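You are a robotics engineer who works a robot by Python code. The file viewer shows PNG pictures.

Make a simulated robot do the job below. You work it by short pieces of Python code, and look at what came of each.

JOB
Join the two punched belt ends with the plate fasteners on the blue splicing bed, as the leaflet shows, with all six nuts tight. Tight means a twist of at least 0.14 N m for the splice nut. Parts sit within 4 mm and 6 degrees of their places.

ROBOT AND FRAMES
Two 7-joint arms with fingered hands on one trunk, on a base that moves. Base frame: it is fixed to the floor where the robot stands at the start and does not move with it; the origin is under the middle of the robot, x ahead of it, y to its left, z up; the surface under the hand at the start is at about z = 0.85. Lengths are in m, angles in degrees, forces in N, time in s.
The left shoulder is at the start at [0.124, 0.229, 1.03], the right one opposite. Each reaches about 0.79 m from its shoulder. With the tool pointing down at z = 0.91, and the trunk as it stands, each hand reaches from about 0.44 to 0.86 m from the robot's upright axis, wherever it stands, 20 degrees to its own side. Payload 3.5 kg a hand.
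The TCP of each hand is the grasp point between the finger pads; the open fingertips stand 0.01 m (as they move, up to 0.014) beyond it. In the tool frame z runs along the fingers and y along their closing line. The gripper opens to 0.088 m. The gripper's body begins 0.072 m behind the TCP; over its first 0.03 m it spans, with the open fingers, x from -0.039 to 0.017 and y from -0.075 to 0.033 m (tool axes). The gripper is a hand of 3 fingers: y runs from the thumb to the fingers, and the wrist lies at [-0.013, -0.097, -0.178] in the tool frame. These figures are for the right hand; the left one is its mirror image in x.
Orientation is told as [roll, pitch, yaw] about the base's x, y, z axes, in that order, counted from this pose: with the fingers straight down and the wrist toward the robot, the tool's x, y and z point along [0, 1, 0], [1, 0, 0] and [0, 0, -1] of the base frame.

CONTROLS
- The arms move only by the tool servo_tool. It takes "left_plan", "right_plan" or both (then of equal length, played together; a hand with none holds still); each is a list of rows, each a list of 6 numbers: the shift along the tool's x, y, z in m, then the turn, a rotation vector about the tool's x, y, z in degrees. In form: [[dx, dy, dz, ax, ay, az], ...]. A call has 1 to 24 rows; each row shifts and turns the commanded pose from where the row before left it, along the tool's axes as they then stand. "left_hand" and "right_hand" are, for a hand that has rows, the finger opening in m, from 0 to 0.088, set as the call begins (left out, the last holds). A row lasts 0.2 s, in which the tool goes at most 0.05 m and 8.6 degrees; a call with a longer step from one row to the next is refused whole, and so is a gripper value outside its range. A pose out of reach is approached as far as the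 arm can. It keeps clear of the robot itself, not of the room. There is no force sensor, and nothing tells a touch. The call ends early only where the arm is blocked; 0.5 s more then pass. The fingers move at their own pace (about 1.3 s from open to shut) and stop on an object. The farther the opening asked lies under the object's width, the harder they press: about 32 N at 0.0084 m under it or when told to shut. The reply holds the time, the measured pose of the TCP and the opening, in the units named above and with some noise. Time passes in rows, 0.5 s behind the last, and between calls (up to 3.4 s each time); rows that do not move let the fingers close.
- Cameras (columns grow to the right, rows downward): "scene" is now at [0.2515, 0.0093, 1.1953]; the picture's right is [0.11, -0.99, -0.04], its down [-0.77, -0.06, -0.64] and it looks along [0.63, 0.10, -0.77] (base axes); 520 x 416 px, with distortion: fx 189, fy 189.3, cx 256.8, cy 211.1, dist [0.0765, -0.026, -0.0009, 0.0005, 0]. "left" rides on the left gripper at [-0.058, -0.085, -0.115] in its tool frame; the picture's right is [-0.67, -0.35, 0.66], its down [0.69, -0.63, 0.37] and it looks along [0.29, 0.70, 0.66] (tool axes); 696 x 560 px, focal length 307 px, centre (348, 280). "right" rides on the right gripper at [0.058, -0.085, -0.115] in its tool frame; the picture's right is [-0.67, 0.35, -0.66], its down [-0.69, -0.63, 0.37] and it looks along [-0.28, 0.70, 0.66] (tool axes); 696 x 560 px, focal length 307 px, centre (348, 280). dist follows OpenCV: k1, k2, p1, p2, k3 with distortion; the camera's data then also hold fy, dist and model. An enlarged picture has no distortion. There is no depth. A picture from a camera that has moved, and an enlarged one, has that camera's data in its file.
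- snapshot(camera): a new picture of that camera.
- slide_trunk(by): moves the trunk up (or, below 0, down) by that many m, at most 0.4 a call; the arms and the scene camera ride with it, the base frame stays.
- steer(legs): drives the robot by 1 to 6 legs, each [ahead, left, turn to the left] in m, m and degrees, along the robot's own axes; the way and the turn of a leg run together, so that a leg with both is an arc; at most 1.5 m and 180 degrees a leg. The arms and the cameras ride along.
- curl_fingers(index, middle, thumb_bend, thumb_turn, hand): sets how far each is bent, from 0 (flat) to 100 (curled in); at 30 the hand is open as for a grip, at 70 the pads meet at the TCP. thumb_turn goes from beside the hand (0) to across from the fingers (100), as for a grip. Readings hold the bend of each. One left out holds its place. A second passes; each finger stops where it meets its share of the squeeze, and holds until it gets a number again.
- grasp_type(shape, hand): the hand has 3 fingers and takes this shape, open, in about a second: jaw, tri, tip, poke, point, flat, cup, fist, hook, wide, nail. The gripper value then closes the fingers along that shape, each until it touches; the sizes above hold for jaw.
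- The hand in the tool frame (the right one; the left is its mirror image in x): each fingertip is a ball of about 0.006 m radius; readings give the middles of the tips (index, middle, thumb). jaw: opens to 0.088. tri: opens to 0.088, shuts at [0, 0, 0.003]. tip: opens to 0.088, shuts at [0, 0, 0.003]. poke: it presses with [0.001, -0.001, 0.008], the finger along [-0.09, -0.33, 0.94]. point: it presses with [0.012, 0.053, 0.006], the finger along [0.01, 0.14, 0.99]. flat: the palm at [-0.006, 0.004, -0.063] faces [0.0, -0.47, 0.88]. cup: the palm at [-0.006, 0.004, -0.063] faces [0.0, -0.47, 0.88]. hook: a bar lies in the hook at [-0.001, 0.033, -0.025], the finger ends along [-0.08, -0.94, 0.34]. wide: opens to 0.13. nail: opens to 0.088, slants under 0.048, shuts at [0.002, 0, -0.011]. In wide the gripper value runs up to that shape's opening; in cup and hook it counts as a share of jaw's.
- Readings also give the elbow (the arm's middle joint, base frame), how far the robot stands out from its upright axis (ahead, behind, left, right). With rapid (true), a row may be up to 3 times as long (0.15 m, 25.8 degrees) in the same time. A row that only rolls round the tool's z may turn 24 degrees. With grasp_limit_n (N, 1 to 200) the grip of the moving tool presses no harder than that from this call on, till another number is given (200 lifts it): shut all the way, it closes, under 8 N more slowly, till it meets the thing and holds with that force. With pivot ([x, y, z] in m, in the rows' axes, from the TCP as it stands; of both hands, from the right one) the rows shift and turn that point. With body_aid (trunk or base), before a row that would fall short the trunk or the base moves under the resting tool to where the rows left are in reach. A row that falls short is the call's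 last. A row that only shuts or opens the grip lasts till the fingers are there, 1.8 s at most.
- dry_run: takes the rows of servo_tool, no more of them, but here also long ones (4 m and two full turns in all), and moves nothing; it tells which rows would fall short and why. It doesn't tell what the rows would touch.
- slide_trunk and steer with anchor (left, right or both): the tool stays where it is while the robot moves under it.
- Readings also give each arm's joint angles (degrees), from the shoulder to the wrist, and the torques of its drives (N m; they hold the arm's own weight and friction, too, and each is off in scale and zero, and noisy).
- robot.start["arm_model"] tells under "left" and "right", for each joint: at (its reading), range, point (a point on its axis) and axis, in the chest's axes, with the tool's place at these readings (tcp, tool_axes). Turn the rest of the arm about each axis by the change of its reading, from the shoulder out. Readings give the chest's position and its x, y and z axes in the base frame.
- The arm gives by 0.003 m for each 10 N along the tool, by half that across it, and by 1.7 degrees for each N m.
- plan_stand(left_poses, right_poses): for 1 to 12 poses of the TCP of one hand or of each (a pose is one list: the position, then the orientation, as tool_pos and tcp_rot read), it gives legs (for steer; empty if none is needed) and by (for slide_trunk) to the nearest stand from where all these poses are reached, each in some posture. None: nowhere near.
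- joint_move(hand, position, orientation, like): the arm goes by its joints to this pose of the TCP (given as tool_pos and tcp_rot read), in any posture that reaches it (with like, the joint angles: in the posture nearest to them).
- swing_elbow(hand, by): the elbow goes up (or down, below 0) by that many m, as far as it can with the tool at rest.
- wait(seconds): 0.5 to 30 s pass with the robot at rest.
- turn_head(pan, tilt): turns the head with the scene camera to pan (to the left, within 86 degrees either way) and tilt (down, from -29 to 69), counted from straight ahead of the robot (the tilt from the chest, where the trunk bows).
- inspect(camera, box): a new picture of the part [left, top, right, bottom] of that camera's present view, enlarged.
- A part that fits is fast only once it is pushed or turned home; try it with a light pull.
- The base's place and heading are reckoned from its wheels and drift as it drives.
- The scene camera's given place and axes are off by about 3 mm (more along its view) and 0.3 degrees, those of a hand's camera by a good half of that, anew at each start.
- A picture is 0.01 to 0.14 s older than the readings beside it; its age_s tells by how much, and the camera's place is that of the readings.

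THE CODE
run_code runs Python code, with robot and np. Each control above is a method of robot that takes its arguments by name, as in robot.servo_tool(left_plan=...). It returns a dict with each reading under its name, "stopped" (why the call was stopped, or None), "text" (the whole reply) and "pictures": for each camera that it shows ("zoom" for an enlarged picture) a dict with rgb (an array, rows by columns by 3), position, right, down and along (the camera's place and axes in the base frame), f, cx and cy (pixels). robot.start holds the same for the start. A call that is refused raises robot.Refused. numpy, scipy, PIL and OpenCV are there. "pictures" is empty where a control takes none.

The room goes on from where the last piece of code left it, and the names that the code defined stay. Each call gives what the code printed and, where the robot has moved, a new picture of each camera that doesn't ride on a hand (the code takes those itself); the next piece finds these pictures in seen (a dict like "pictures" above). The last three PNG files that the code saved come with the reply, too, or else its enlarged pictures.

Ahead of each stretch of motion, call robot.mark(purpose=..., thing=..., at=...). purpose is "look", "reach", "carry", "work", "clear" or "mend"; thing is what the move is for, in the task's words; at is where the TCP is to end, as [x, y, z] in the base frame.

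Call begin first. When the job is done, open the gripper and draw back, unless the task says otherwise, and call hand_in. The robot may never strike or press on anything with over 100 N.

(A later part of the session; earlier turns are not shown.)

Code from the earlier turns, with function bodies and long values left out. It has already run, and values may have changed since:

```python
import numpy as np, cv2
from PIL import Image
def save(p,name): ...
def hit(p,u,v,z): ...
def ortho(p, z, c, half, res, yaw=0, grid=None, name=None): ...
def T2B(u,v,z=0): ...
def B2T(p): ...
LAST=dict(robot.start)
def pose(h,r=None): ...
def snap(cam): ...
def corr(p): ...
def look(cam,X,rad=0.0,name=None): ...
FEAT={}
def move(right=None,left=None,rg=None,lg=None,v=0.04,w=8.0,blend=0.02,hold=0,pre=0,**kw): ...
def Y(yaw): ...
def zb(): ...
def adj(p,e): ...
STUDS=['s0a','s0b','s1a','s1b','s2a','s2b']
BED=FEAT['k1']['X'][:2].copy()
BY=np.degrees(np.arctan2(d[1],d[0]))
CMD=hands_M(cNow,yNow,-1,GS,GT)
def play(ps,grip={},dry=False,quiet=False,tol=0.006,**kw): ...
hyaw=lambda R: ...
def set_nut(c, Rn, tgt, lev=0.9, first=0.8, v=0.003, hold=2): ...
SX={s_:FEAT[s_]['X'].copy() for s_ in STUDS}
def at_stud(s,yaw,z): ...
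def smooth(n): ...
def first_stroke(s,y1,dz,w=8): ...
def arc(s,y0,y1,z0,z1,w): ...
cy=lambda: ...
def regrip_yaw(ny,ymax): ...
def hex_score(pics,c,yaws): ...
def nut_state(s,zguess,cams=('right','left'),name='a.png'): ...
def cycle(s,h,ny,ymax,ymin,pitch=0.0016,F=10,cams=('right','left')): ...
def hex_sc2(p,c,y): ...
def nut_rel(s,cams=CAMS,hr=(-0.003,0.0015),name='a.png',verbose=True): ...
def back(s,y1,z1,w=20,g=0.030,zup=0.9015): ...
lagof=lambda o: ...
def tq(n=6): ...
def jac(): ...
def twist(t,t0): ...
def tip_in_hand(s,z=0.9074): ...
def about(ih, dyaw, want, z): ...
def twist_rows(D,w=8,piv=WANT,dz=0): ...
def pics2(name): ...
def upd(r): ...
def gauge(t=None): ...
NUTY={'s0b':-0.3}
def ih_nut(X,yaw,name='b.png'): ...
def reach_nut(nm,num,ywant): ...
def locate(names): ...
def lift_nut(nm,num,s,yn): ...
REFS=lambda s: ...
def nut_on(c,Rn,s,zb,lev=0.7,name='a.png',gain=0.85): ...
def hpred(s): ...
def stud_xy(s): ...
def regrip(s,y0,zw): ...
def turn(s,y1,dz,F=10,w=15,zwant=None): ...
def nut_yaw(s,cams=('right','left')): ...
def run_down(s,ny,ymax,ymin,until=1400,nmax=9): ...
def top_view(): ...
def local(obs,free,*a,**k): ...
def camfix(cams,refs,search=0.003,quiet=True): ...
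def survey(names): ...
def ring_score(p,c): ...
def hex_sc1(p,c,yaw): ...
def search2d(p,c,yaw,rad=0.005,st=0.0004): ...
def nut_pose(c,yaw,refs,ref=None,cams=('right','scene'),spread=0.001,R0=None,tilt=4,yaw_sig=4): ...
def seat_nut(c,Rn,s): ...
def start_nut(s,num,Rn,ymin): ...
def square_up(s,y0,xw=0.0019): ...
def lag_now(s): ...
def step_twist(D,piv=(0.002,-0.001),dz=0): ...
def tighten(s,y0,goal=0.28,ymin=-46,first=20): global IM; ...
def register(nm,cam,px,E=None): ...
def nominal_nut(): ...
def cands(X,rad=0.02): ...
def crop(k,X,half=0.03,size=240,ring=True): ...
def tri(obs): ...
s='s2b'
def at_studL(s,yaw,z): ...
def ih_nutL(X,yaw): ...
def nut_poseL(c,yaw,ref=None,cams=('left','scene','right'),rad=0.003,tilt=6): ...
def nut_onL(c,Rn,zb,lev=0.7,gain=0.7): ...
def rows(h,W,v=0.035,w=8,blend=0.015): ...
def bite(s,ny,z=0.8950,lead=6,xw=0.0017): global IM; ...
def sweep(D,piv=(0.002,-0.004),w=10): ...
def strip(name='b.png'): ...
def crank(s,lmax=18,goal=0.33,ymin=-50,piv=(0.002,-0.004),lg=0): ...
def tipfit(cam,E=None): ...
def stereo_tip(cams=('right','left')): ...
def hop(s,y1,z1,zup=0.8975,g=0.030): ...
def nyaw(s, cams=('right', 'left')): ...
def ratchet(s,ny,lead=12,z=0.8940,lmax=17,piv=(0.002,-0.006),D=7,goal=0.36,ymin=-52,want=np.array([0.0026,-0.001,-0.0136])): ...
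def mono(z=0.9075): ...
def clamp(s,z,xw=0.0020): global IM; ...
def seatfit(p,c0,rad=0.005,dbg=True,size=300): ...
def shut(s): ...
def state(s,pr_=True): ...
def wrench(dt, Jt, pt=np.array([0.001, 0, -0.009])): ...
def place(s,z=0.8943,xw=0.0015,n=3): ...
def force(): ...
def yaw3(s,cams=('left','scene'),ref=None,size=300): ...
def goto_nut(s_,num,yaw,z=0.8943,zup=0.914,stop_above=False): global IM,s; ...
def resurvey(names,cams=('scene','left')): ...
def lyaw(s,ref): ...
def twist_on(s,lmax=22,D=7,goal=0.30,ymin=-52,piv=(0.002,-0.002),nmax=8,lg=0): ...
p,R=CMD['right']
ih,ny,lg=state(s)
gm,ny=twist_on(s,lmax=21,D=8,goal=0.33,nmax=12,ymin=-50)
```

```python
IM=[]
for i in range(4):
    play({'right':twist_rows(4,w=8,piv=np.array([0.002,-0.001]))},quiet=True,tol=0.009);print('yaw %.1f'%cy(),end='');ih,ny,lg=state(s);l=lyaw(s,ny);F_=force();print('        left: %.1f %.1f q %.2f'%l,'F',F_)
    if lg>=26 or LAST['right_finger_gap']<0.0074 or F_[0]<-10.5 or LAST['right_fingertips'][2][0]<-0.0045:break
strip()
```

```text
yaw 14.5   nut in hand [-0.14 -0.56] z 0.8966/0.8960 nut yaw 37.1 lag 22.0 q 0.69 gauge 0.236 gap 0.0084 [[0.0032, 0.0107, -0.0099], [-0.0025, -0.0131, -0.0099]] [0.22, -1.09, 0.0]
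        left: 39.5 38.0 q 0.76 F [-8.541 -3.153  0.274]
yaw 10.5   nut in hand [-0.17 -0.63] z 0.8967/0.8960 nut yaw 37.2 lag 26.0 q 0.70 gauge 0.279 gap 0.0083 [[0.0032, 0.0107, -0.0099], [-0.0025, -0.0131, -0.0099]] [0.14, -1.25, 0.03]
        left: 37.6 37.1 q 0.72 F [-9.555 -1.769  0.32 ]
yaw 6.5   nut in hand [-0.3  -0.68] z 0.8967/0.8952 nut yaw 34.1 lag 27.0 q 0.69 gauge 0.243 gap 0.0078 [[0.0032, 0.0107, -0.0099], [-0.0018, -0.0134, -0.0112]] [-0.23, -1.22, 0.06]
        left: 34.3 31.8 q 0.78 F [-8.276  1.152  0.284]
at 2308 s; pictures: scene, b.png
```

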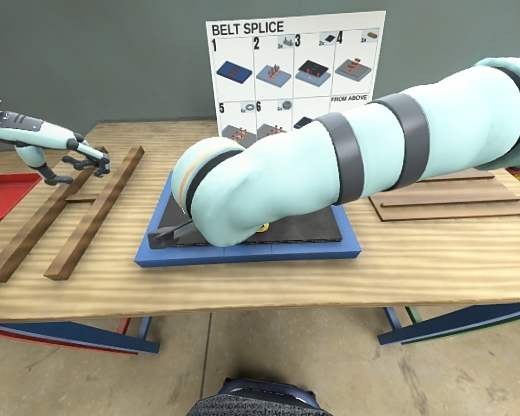

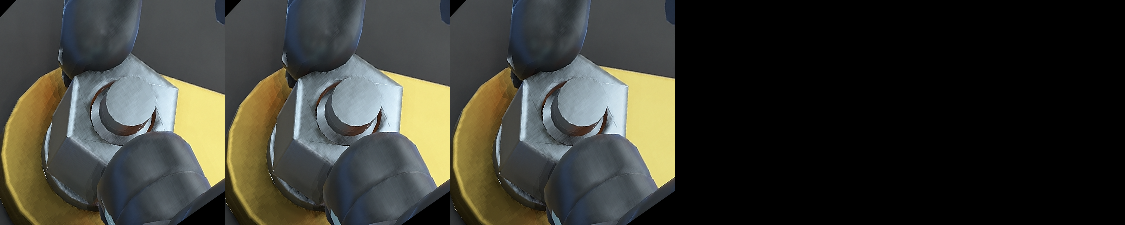

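```python
NUTY['s0a']=34.5
pw=T2B(-0.06,-0.19,0.985);Rw=Y(BY+45)
robot.mark(purpose='clear',thing='nut 2',at=pw.tolist())
pr,R=pose('right');pc,Rc=CMD['right'];print(R.T@(pr-pc))
play({'right':[(pc+0.7*(pr-pc),Rc)]*2},quiet=True,tol=0.012)
p,R=CMD['right'];ps=[CMD['right']]*2+rows('right',[(np.r_[p[:2],0.935],R),(pw,Rw)],v=0.03,blend=0.015)
assert 'every row' in play({'right':ps},dry=True)['text']
play({'right':ps+[ps[-1]]},{'right':0.030})
resurvey(['s0a','s0b','s1a','s1b','s2a','s2b'],('scene','left','right'))
save(look('scene',T2B(0,0,0.893),0.17),'b.png');p=snap('right');Image.fromarray(p['rgb']).save('c.png')
print({k:(np.round(FEAT[k]['X'],4),B2T(FEAT[k]['X']).round(4)) for k in ('k0','k1','k2','bF0','bF1','bF2','bN0','bN1','bN2')},BED,BY)
```

```text
[ 0.0029 -0.0004 -0.0019]
DRY 13 every row is in reach
right fingertips at the last pose, as now bent (base frame): [[0.514, -0.172, 0.994], [0.516, -0.188, 1.034], [0.5, -0.194, 0.996]]
t=2312.6 right pos [ 0.5103 -0.1831  0.9861] err [-0.7 -0.7  1.1] rot [0.1, -0.1, 58.2] rerr [ 0.1  0.  -0.2] gap 0.0300 bend [65.0, 93.0, 47.0, 100.0]
refs [('s0a', 's'), ('s0b', 's'), ('s1a', 's'), ('s1b', 's'), ('s2a', 's'), ('s2b', 's'), ('s0a', 'l'), ('s0b', 'l'), ('s1a', 'l'), ('s2a', 'l'), ('s2b', 'l'), ('s0a', 'r'), ('s0b', 'r'), ('s1a', 'r'), ('s1b', 'r'), ('s2a', 'r'), ('s2b', 'r')] [('s0b', 'scene', 0.3), ('s1a', 'scene', 0.42), ('s1b', 'scene', 0.35), ('s2a', 'scene', 0.34), ('s0b', 'left', 0.39), ('s1a', 'left', 0.34), ('s0b', 'right', 0.41), ('s1a', 'right', 0.43)] {'l': [1.3, 1.5, 0.6], 'r': [-0.0, 1.5, 1.0], 's': [-0.2, 2.2, 0.6]}
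s0a [('scene', [0.0, -0.3], np.float64(35.2), 0.86), ('left', [-0.1, -0.1], np.float64(35.3), 0.89), ('right', [-0.0, -0.1], np.float64(35.5), 0.67)] was 34.5
s0b [('scene', [0.1, -0.3], np.float64(25.1), 0.88), ('left', [0.4, -0.1], np.float64(27.3), 0.83), ('right', [0.1, -0.5], np.float64(23.9), 0.72)] was 24.3
s1a [('scene', [-0.3, 0.3], np.float64(39.1), 0.82), ('left', [-0.3, 0.4], np.float64(40.1), 0.83), ('right', [-0.1, 0.5], np.float64(39.1), 0.77)] was 39.1
s1b [('scene', [-0.1, 0.3], np.float64(43.5), 0.76), ('left', [0.4, 0.3], np.float64(43.6), 0.78), ('right', [0.2, 0.3], np.float64(43.1), 0.8)] was 43.2
s2a [('scene', [0.5, -0.2], np.float64(14.2), 0.77), ('left', [0.2, -0.3], np.float64(16.4), 0.83), ('right', [0.2, -0.0], np.float64(16.1), 0.82)] was 17.9
s2b [('scene', [0.0, 0.9], np.float64(50.1), 0.85), ('left', [0.5, 0.7], np.float64(52.6), 0.9), ('right', [0.2, 0.9], np.float64(51.6), 0.77)] was 51.7
{'k0': (array([0.4572, 0.0002, 0.8796]), array([-0.0699,  0.    ])), 'k1': (array([0.5252, 0.0164, 0.8796]), array([0., 0.])), 'k2': (array([0.5933, 0.0326, 0.8796]), array([0.07, 0.  ])), 'bF0': (array([0.5575, 0.3528, 0.8864]), array([0.1095, 0.3198])), 'bF1': (array([0.5412, 0.4209, 0.8864]), array([0.1095, 0.3898])), 'bF2': (array([0.525 , 0.489 , 0.8864]), array([0.1096, 0.4597])), 'bN0': (array([0.3436, 0.3019, 0.8865]), array([-0.1103,  0.3199])), 'bN1': (array([0.3274, 0.37  , 0.8864]), array([-0.1103,  0.3899])), 'bN2': (array([0.3112, 0.4381, 0.8864]), array([-0.1102,  0.4599]))} [0.5252 0.0164] 13.425821771256576
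at 2313 s; pictures: scene, a.png, b.png, c.png
```

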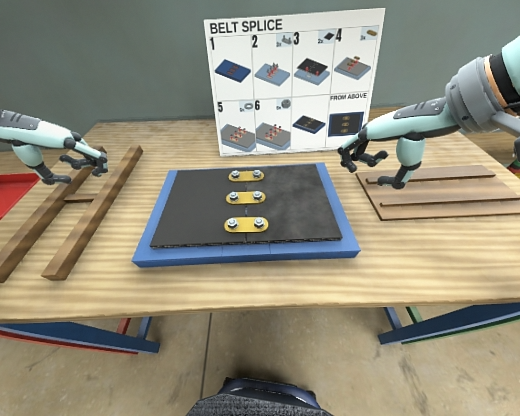

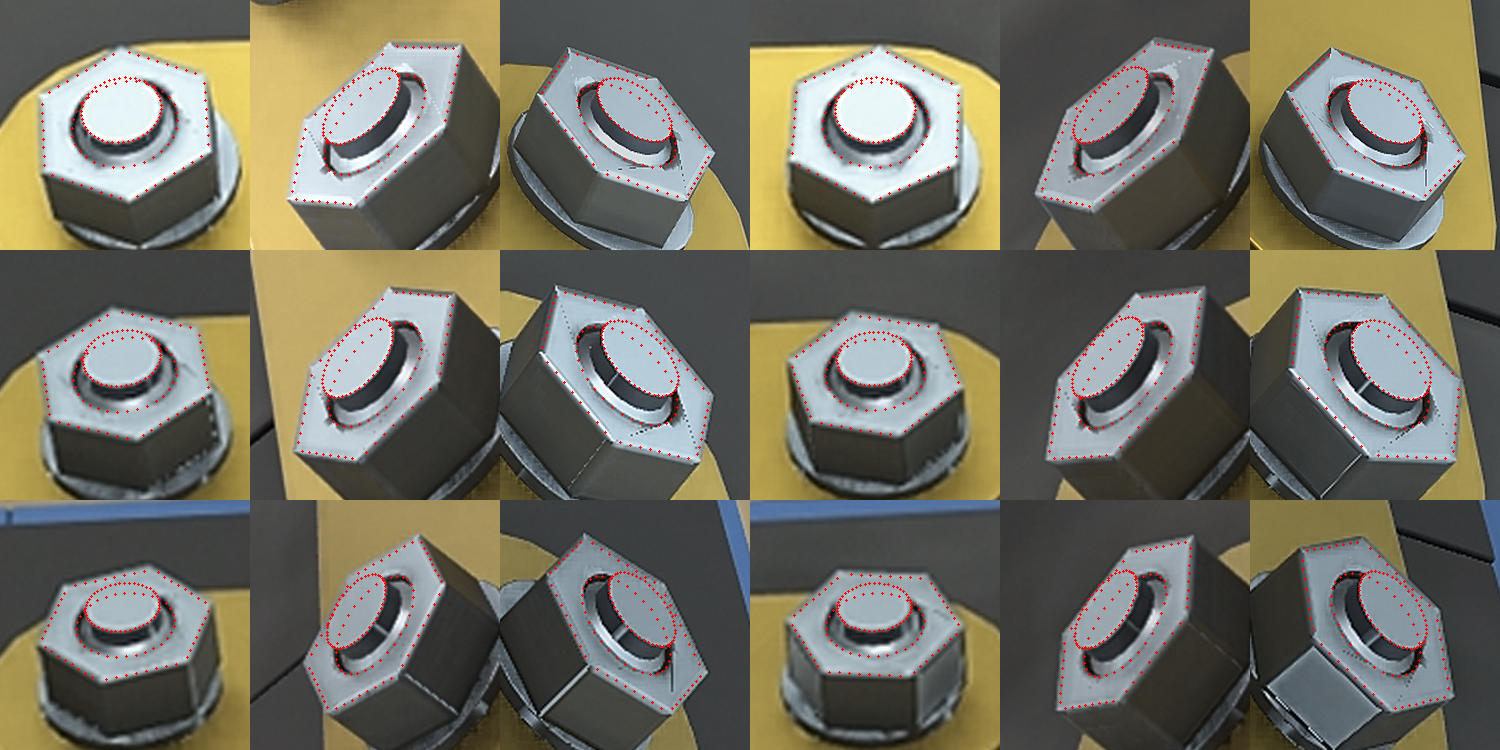

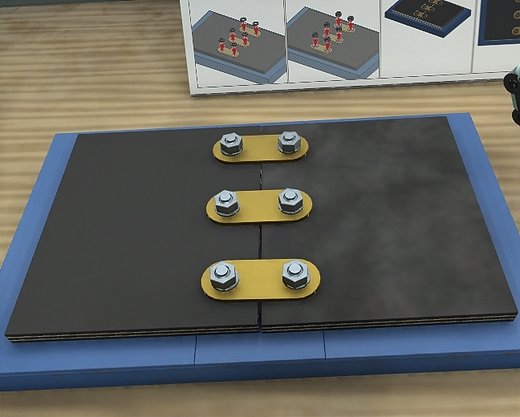

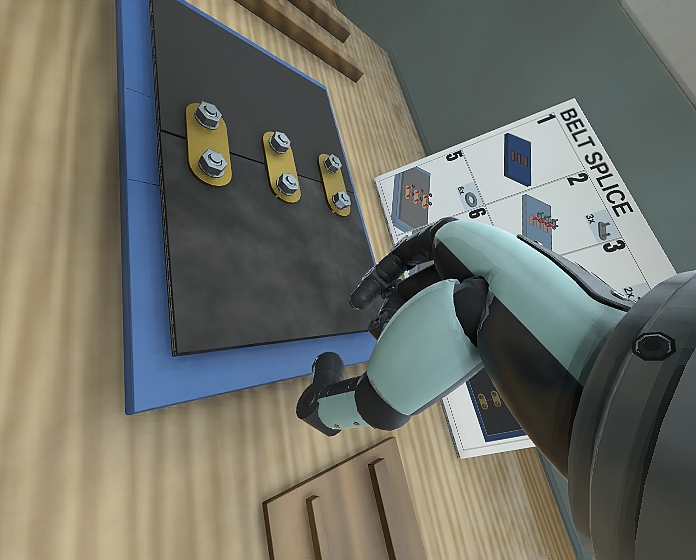

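```python
print(zb())
cams=('scene','left','right');E,o=camfix(cams,list(STUDS))
PS={c_:adj(corr(snap(c_)),E[c_]) for c_ in cams}
tiles=[]
def ort(cam,X,half=0.03,res=0.00016):
    p=look(cam,X,half)
    if p is None:return np.zeros((375,375,3),np.uint8)
    return ortho(adj(p,E[cam]),X[2],X[:2],half,res,BY,grid=0.005)[:375,:375]
# rough corners from the scene view
for nm,px,z in (('bed NL',(132,262),0.8846),('bed NR',(361,250),0.8846),('bed FL',(166,169),0.8846),('bed FR',(326,163),0.8846),('belt NL',(149,244),0.893),('belt NR',(342,236),0.893),('belt FL',(177,169),0.893),('belt FR',(315,163),0.893)):
    print(nm,B2T(hit(PS['scene'],*px,z)).round(4))
```

```text
0.8796172933294921
bed NL [-0.1268  0.1963]
bed NR [-0.127  -0.1955]
bed FL [0.1254 0.206 ]
bed FR [ 0.1139 -0.2003]
belt NL [-0.0984  0.1733]
belt NR [-0.1031 -0.1693]
belt FL [0.1124 0.1722]
belt FR [ 0.1059 -0.1697]
at 2313 s; pictures: 7616_zoom.png, 7617_zoom.png, 7618_zoom.png
```

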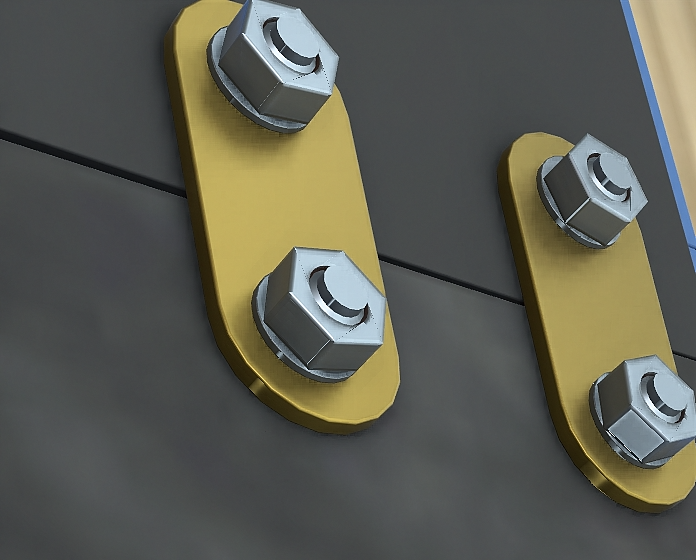

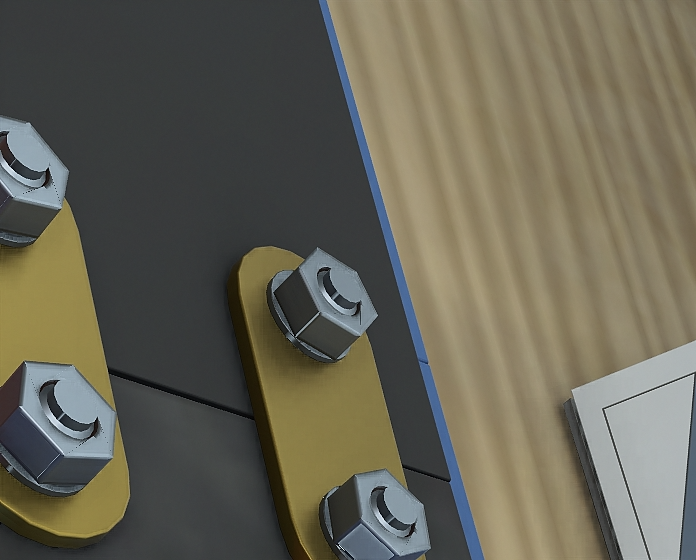

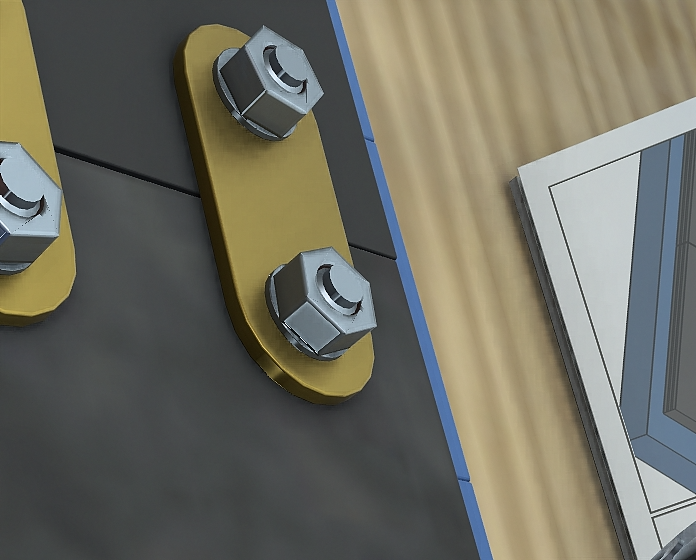

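```python
def ort(cam,X,half=0.022,res=0.00016):
    p=look(cam,X,half*1.3)
    if p is None:return np.zeros((275,275,3),np.uint8)
    im=ortho(adj(p,E[cam]),X[2],X[:2],half,res,BY,grid=0.005)[:275,:275].copy();cv2.putText(im,cam,(200,268),0,0.5,(255,255,255),1);return im
ZB_,ZBT=0.8796,0.8915
rowsI=[]
for pts,z in (([(-0.125,0.2),(-0.125,-0.2),(0.125,0.2),(0.125,-0.2),(-0.125,0.0425)],ZB_),([(-0.105,0.17),(-0.105,-0.17),(0.105,0.17),(0.105,-0.17),(-0.105,0)],ZBT)):
    for cam2 in (0,1):
        rowsI.append(np.hstack([ort('scene' if cam2==0 else ('left' if (v>0.1 and u<0) else 'right'),T2B(u,v,z)) for u,v in pts]))
Image.fromarray(np.vstack(rowsI)).save('a.png')
print({n:B2T(SX[n]).round(4) for n in SX})
```

```text
{'s0a': array([-0.0691,  0.0256]), 's0b': array([-0.0711, -0.0243]), 's1a': array([0.0011, 0.0256]), 's1b': array([-0.0007, -0.0244]), 's2a': array([0.071 , 0.0246]), 's2b': array([ 0.0692, -0.0264])}
at 2313 s; pictures: a.png
```

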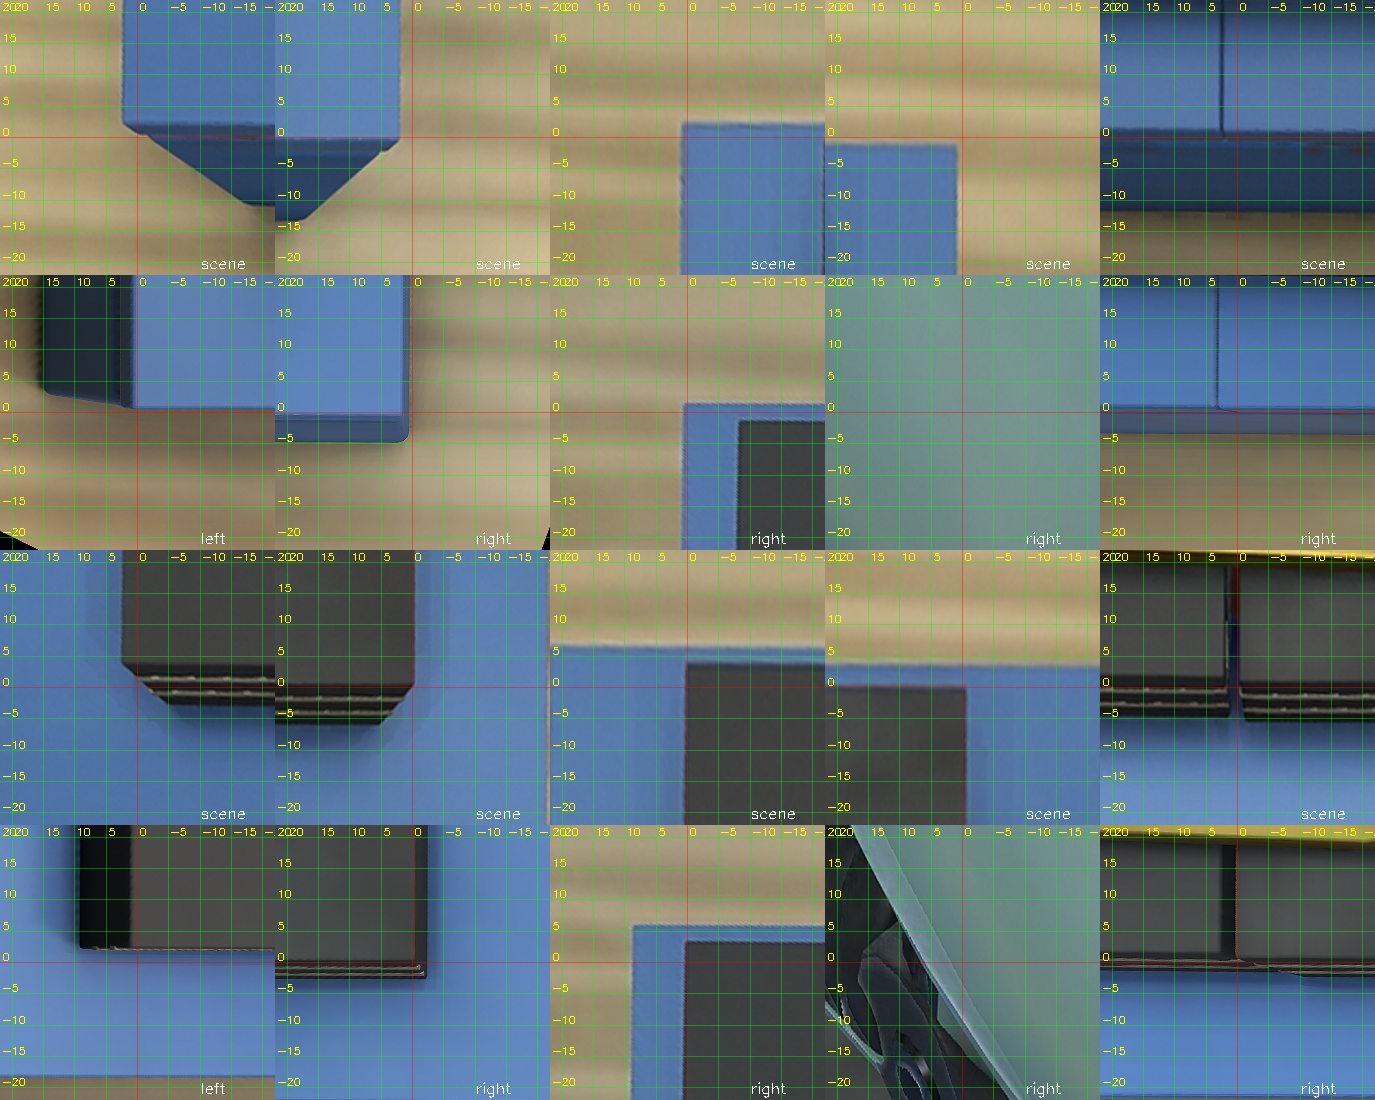

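```python
T=[]
for cam in ('scene','right'):
    row=[]
    for u in (-0.07,0,0.07):
        X=T2B(u+0.0007,0.0017-u*0.007,0.8958);p=adj(look(cam,X,0.05),E[cam]);row.append(ortho(p,0.8958,X[:2],(0.025,0.05),0.0002,BY-0.4,grid=0.01))
    T.append(np.hstack(row))
Image.fromarray(np.vstack(T)).save('a.png')
p0=dict(robot.start['pictures']['scene']);p0['cam']='scene';p0=corr(p0);p1=PS['scene']
Image.fromarray(np.hstack([ortho(p_,0.853,T2B(0.08,0)[:2],(0.3,0.56),0.0016,BY) for p_ in (p0,p1)])).save('b.png')
```

```text
at 2313 s; pictures: a.png, b.png
```

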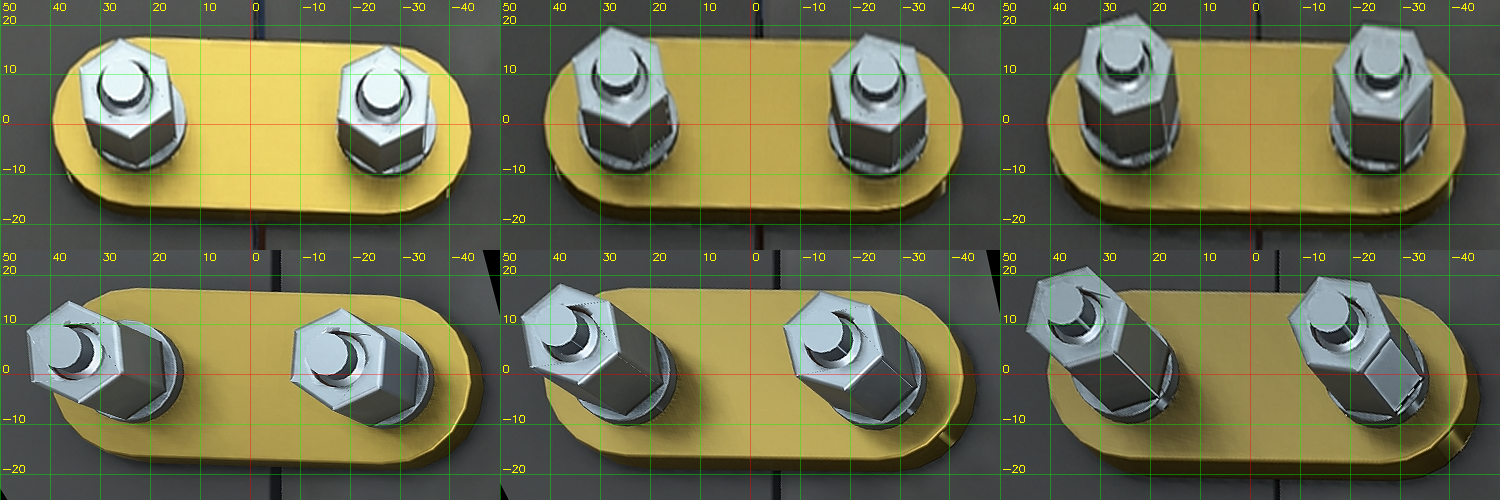

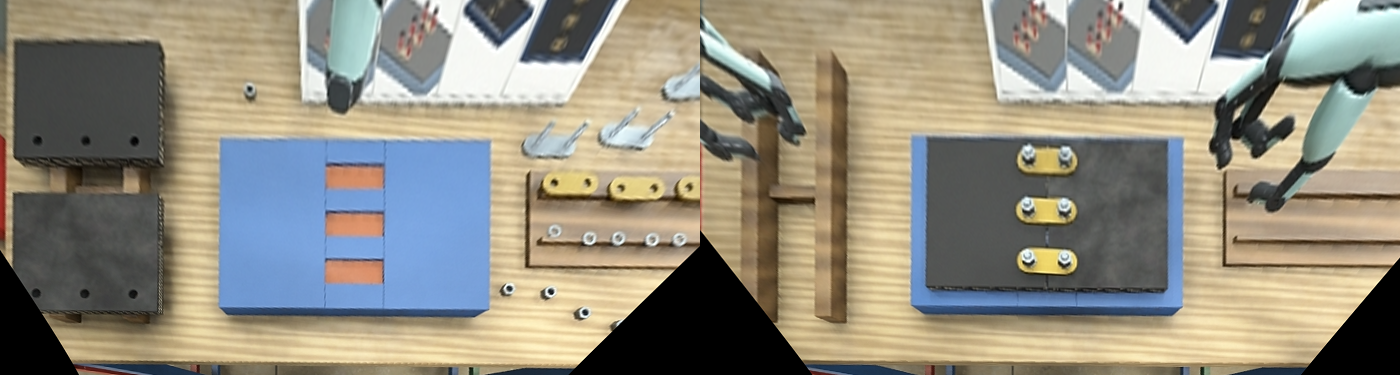

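```python
pr,Rr=CMD['right'];pl,Rl=CMD['left'];gr=pr+np.array([-0.02,-0.04,0.04]);gl=pl+np.array([0,0.02,0.04])
robot.mark(purpose='clear',thing='belt splice',at=gr.tolist())
assert 'every row' in move(right=[(gr,Rr)],left=[(gl,Rl)],v=0.015,dry=True)['text']
move(right=[(gr,Rr)],left=[(gl,Rl)],rg=0.085,lg=0.085,v=0.015,hold=1,grasp_limit_n=200)
NUTY.update({'s0a':35.3,'s0b':25.3,'s1a':39.4,'s1b':43.4,'s2a':15.8,'s2b':51.6})
resurvey(['s0a','s0b','s1a','s1b','s2a','s2b'],('scene','right'))
```

```text
DRY 5 every row is in reach
left fingertips at the last pose, as now bent (base frame): [[0.457, 0.266, 1.025], [0.451, 0.291, 1.055], [0.433, 0.302, 1.026]]
right fingertips at the last pose, as now bent (base frame): [[0.501, -0.205, 1.035], [0.495, -0.23, 1.065], [0.478, -0.241, 1.036]]
t=2314.0 right pos [ 0.4889 -0.2231  1.0255] err [-2.1 -0.7  0.5] rot [0.1, 0.0, 58.1] rerr [ 0.1  0.1 -0.3] gap 0.0825 bend [32.0, 93.0, 33.0, 97.0]
t=2314.0 left pos [0.4467 0.2837 1.0151] err [ 1.2 -0.4  0.1] rot [-0.2, 0.1, -56.8] rerr [-0.   0.2 -0.2] gap 0.0799 bend [32.0, 93.0, 33.0, 98.0]
refs [('s0a', 's'), ('s0b', 's'), ('s1a', 's'), ('s1b', 's'), ('s2a', 's'), ('s2b', 's'), ('s0a', 'r'), ('s0b', 'r'), ('s1a', 'r'), ('s1b', 'r'), ('s2a', 'r'), ('s2b', 'r')] [('s0b', 'scene', 0.32), ('s1a', 'scene', 0.4), ('s1b', 'scene', 0.33), ('s2a', 'scene', 0.37), ('s0b', 'right', 0.4), ('s1a', 'right', 0.46)] {'r': [0.3, 1.9, 1.2], 's': [-0.4, 2.2, 0.7]}
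s0a [('scene', [0.0, -0.3], np.float64(35.4), 0.85), ('right', [-0.0, -0.1], np.float64(34.1), 0.7)] was 35.3
s0b [('scene', [0.1, -0.4], np.float64(25.2), 0.94), ('right', [0.2, -0.4], np.float64(24.7), 0.73)] was 25.3
s1a [('scene', [-0.2, 0.2], np.float64(39.7), 0.83), ('right', [-0.1, 0.5], np.float64(38.6), 0.73)] was 39.4
s1b [('scene', [-0.1, 0.3], np.float64(42.7), 0.82), ('right', [0.1, 0.2], np.float64(42.1), 0.77)] was 43.4
s2a [('scene', [0.5, -0.2], np.float64(14.3), 0.77), ('right', [0.3, -0.0], np.float64(16.4), 0.84)] was 15.8
s2b [('scene', [0.1, 0.8], np.float64(50.9), 0.82), ('right', [0.2, 0.8], np.float64(52.0), 0.81)] was 51.6
at 2314 s; pictures: scene, a.png
```

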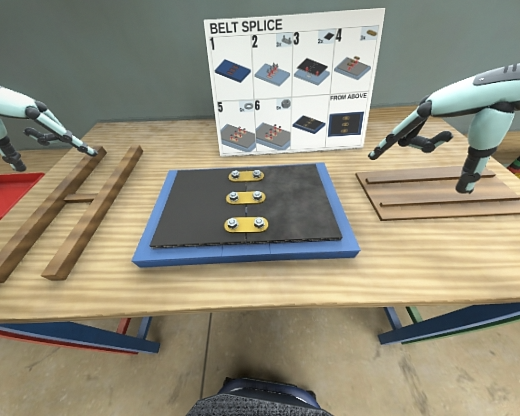

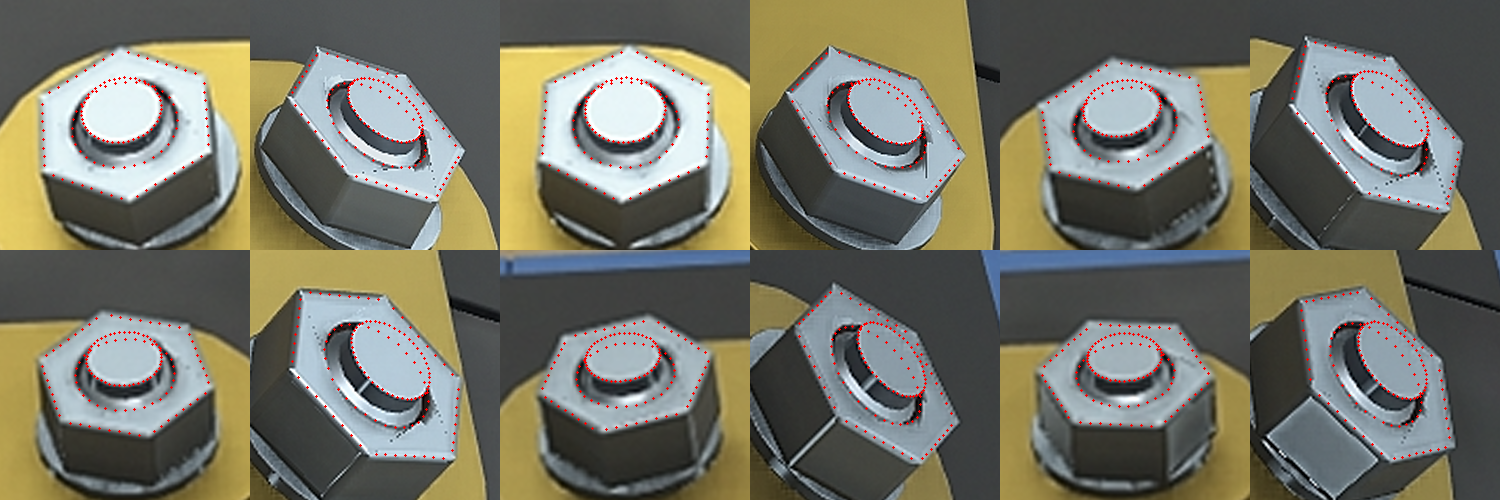

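Request:
hand_in()

```text
Handed in.
```

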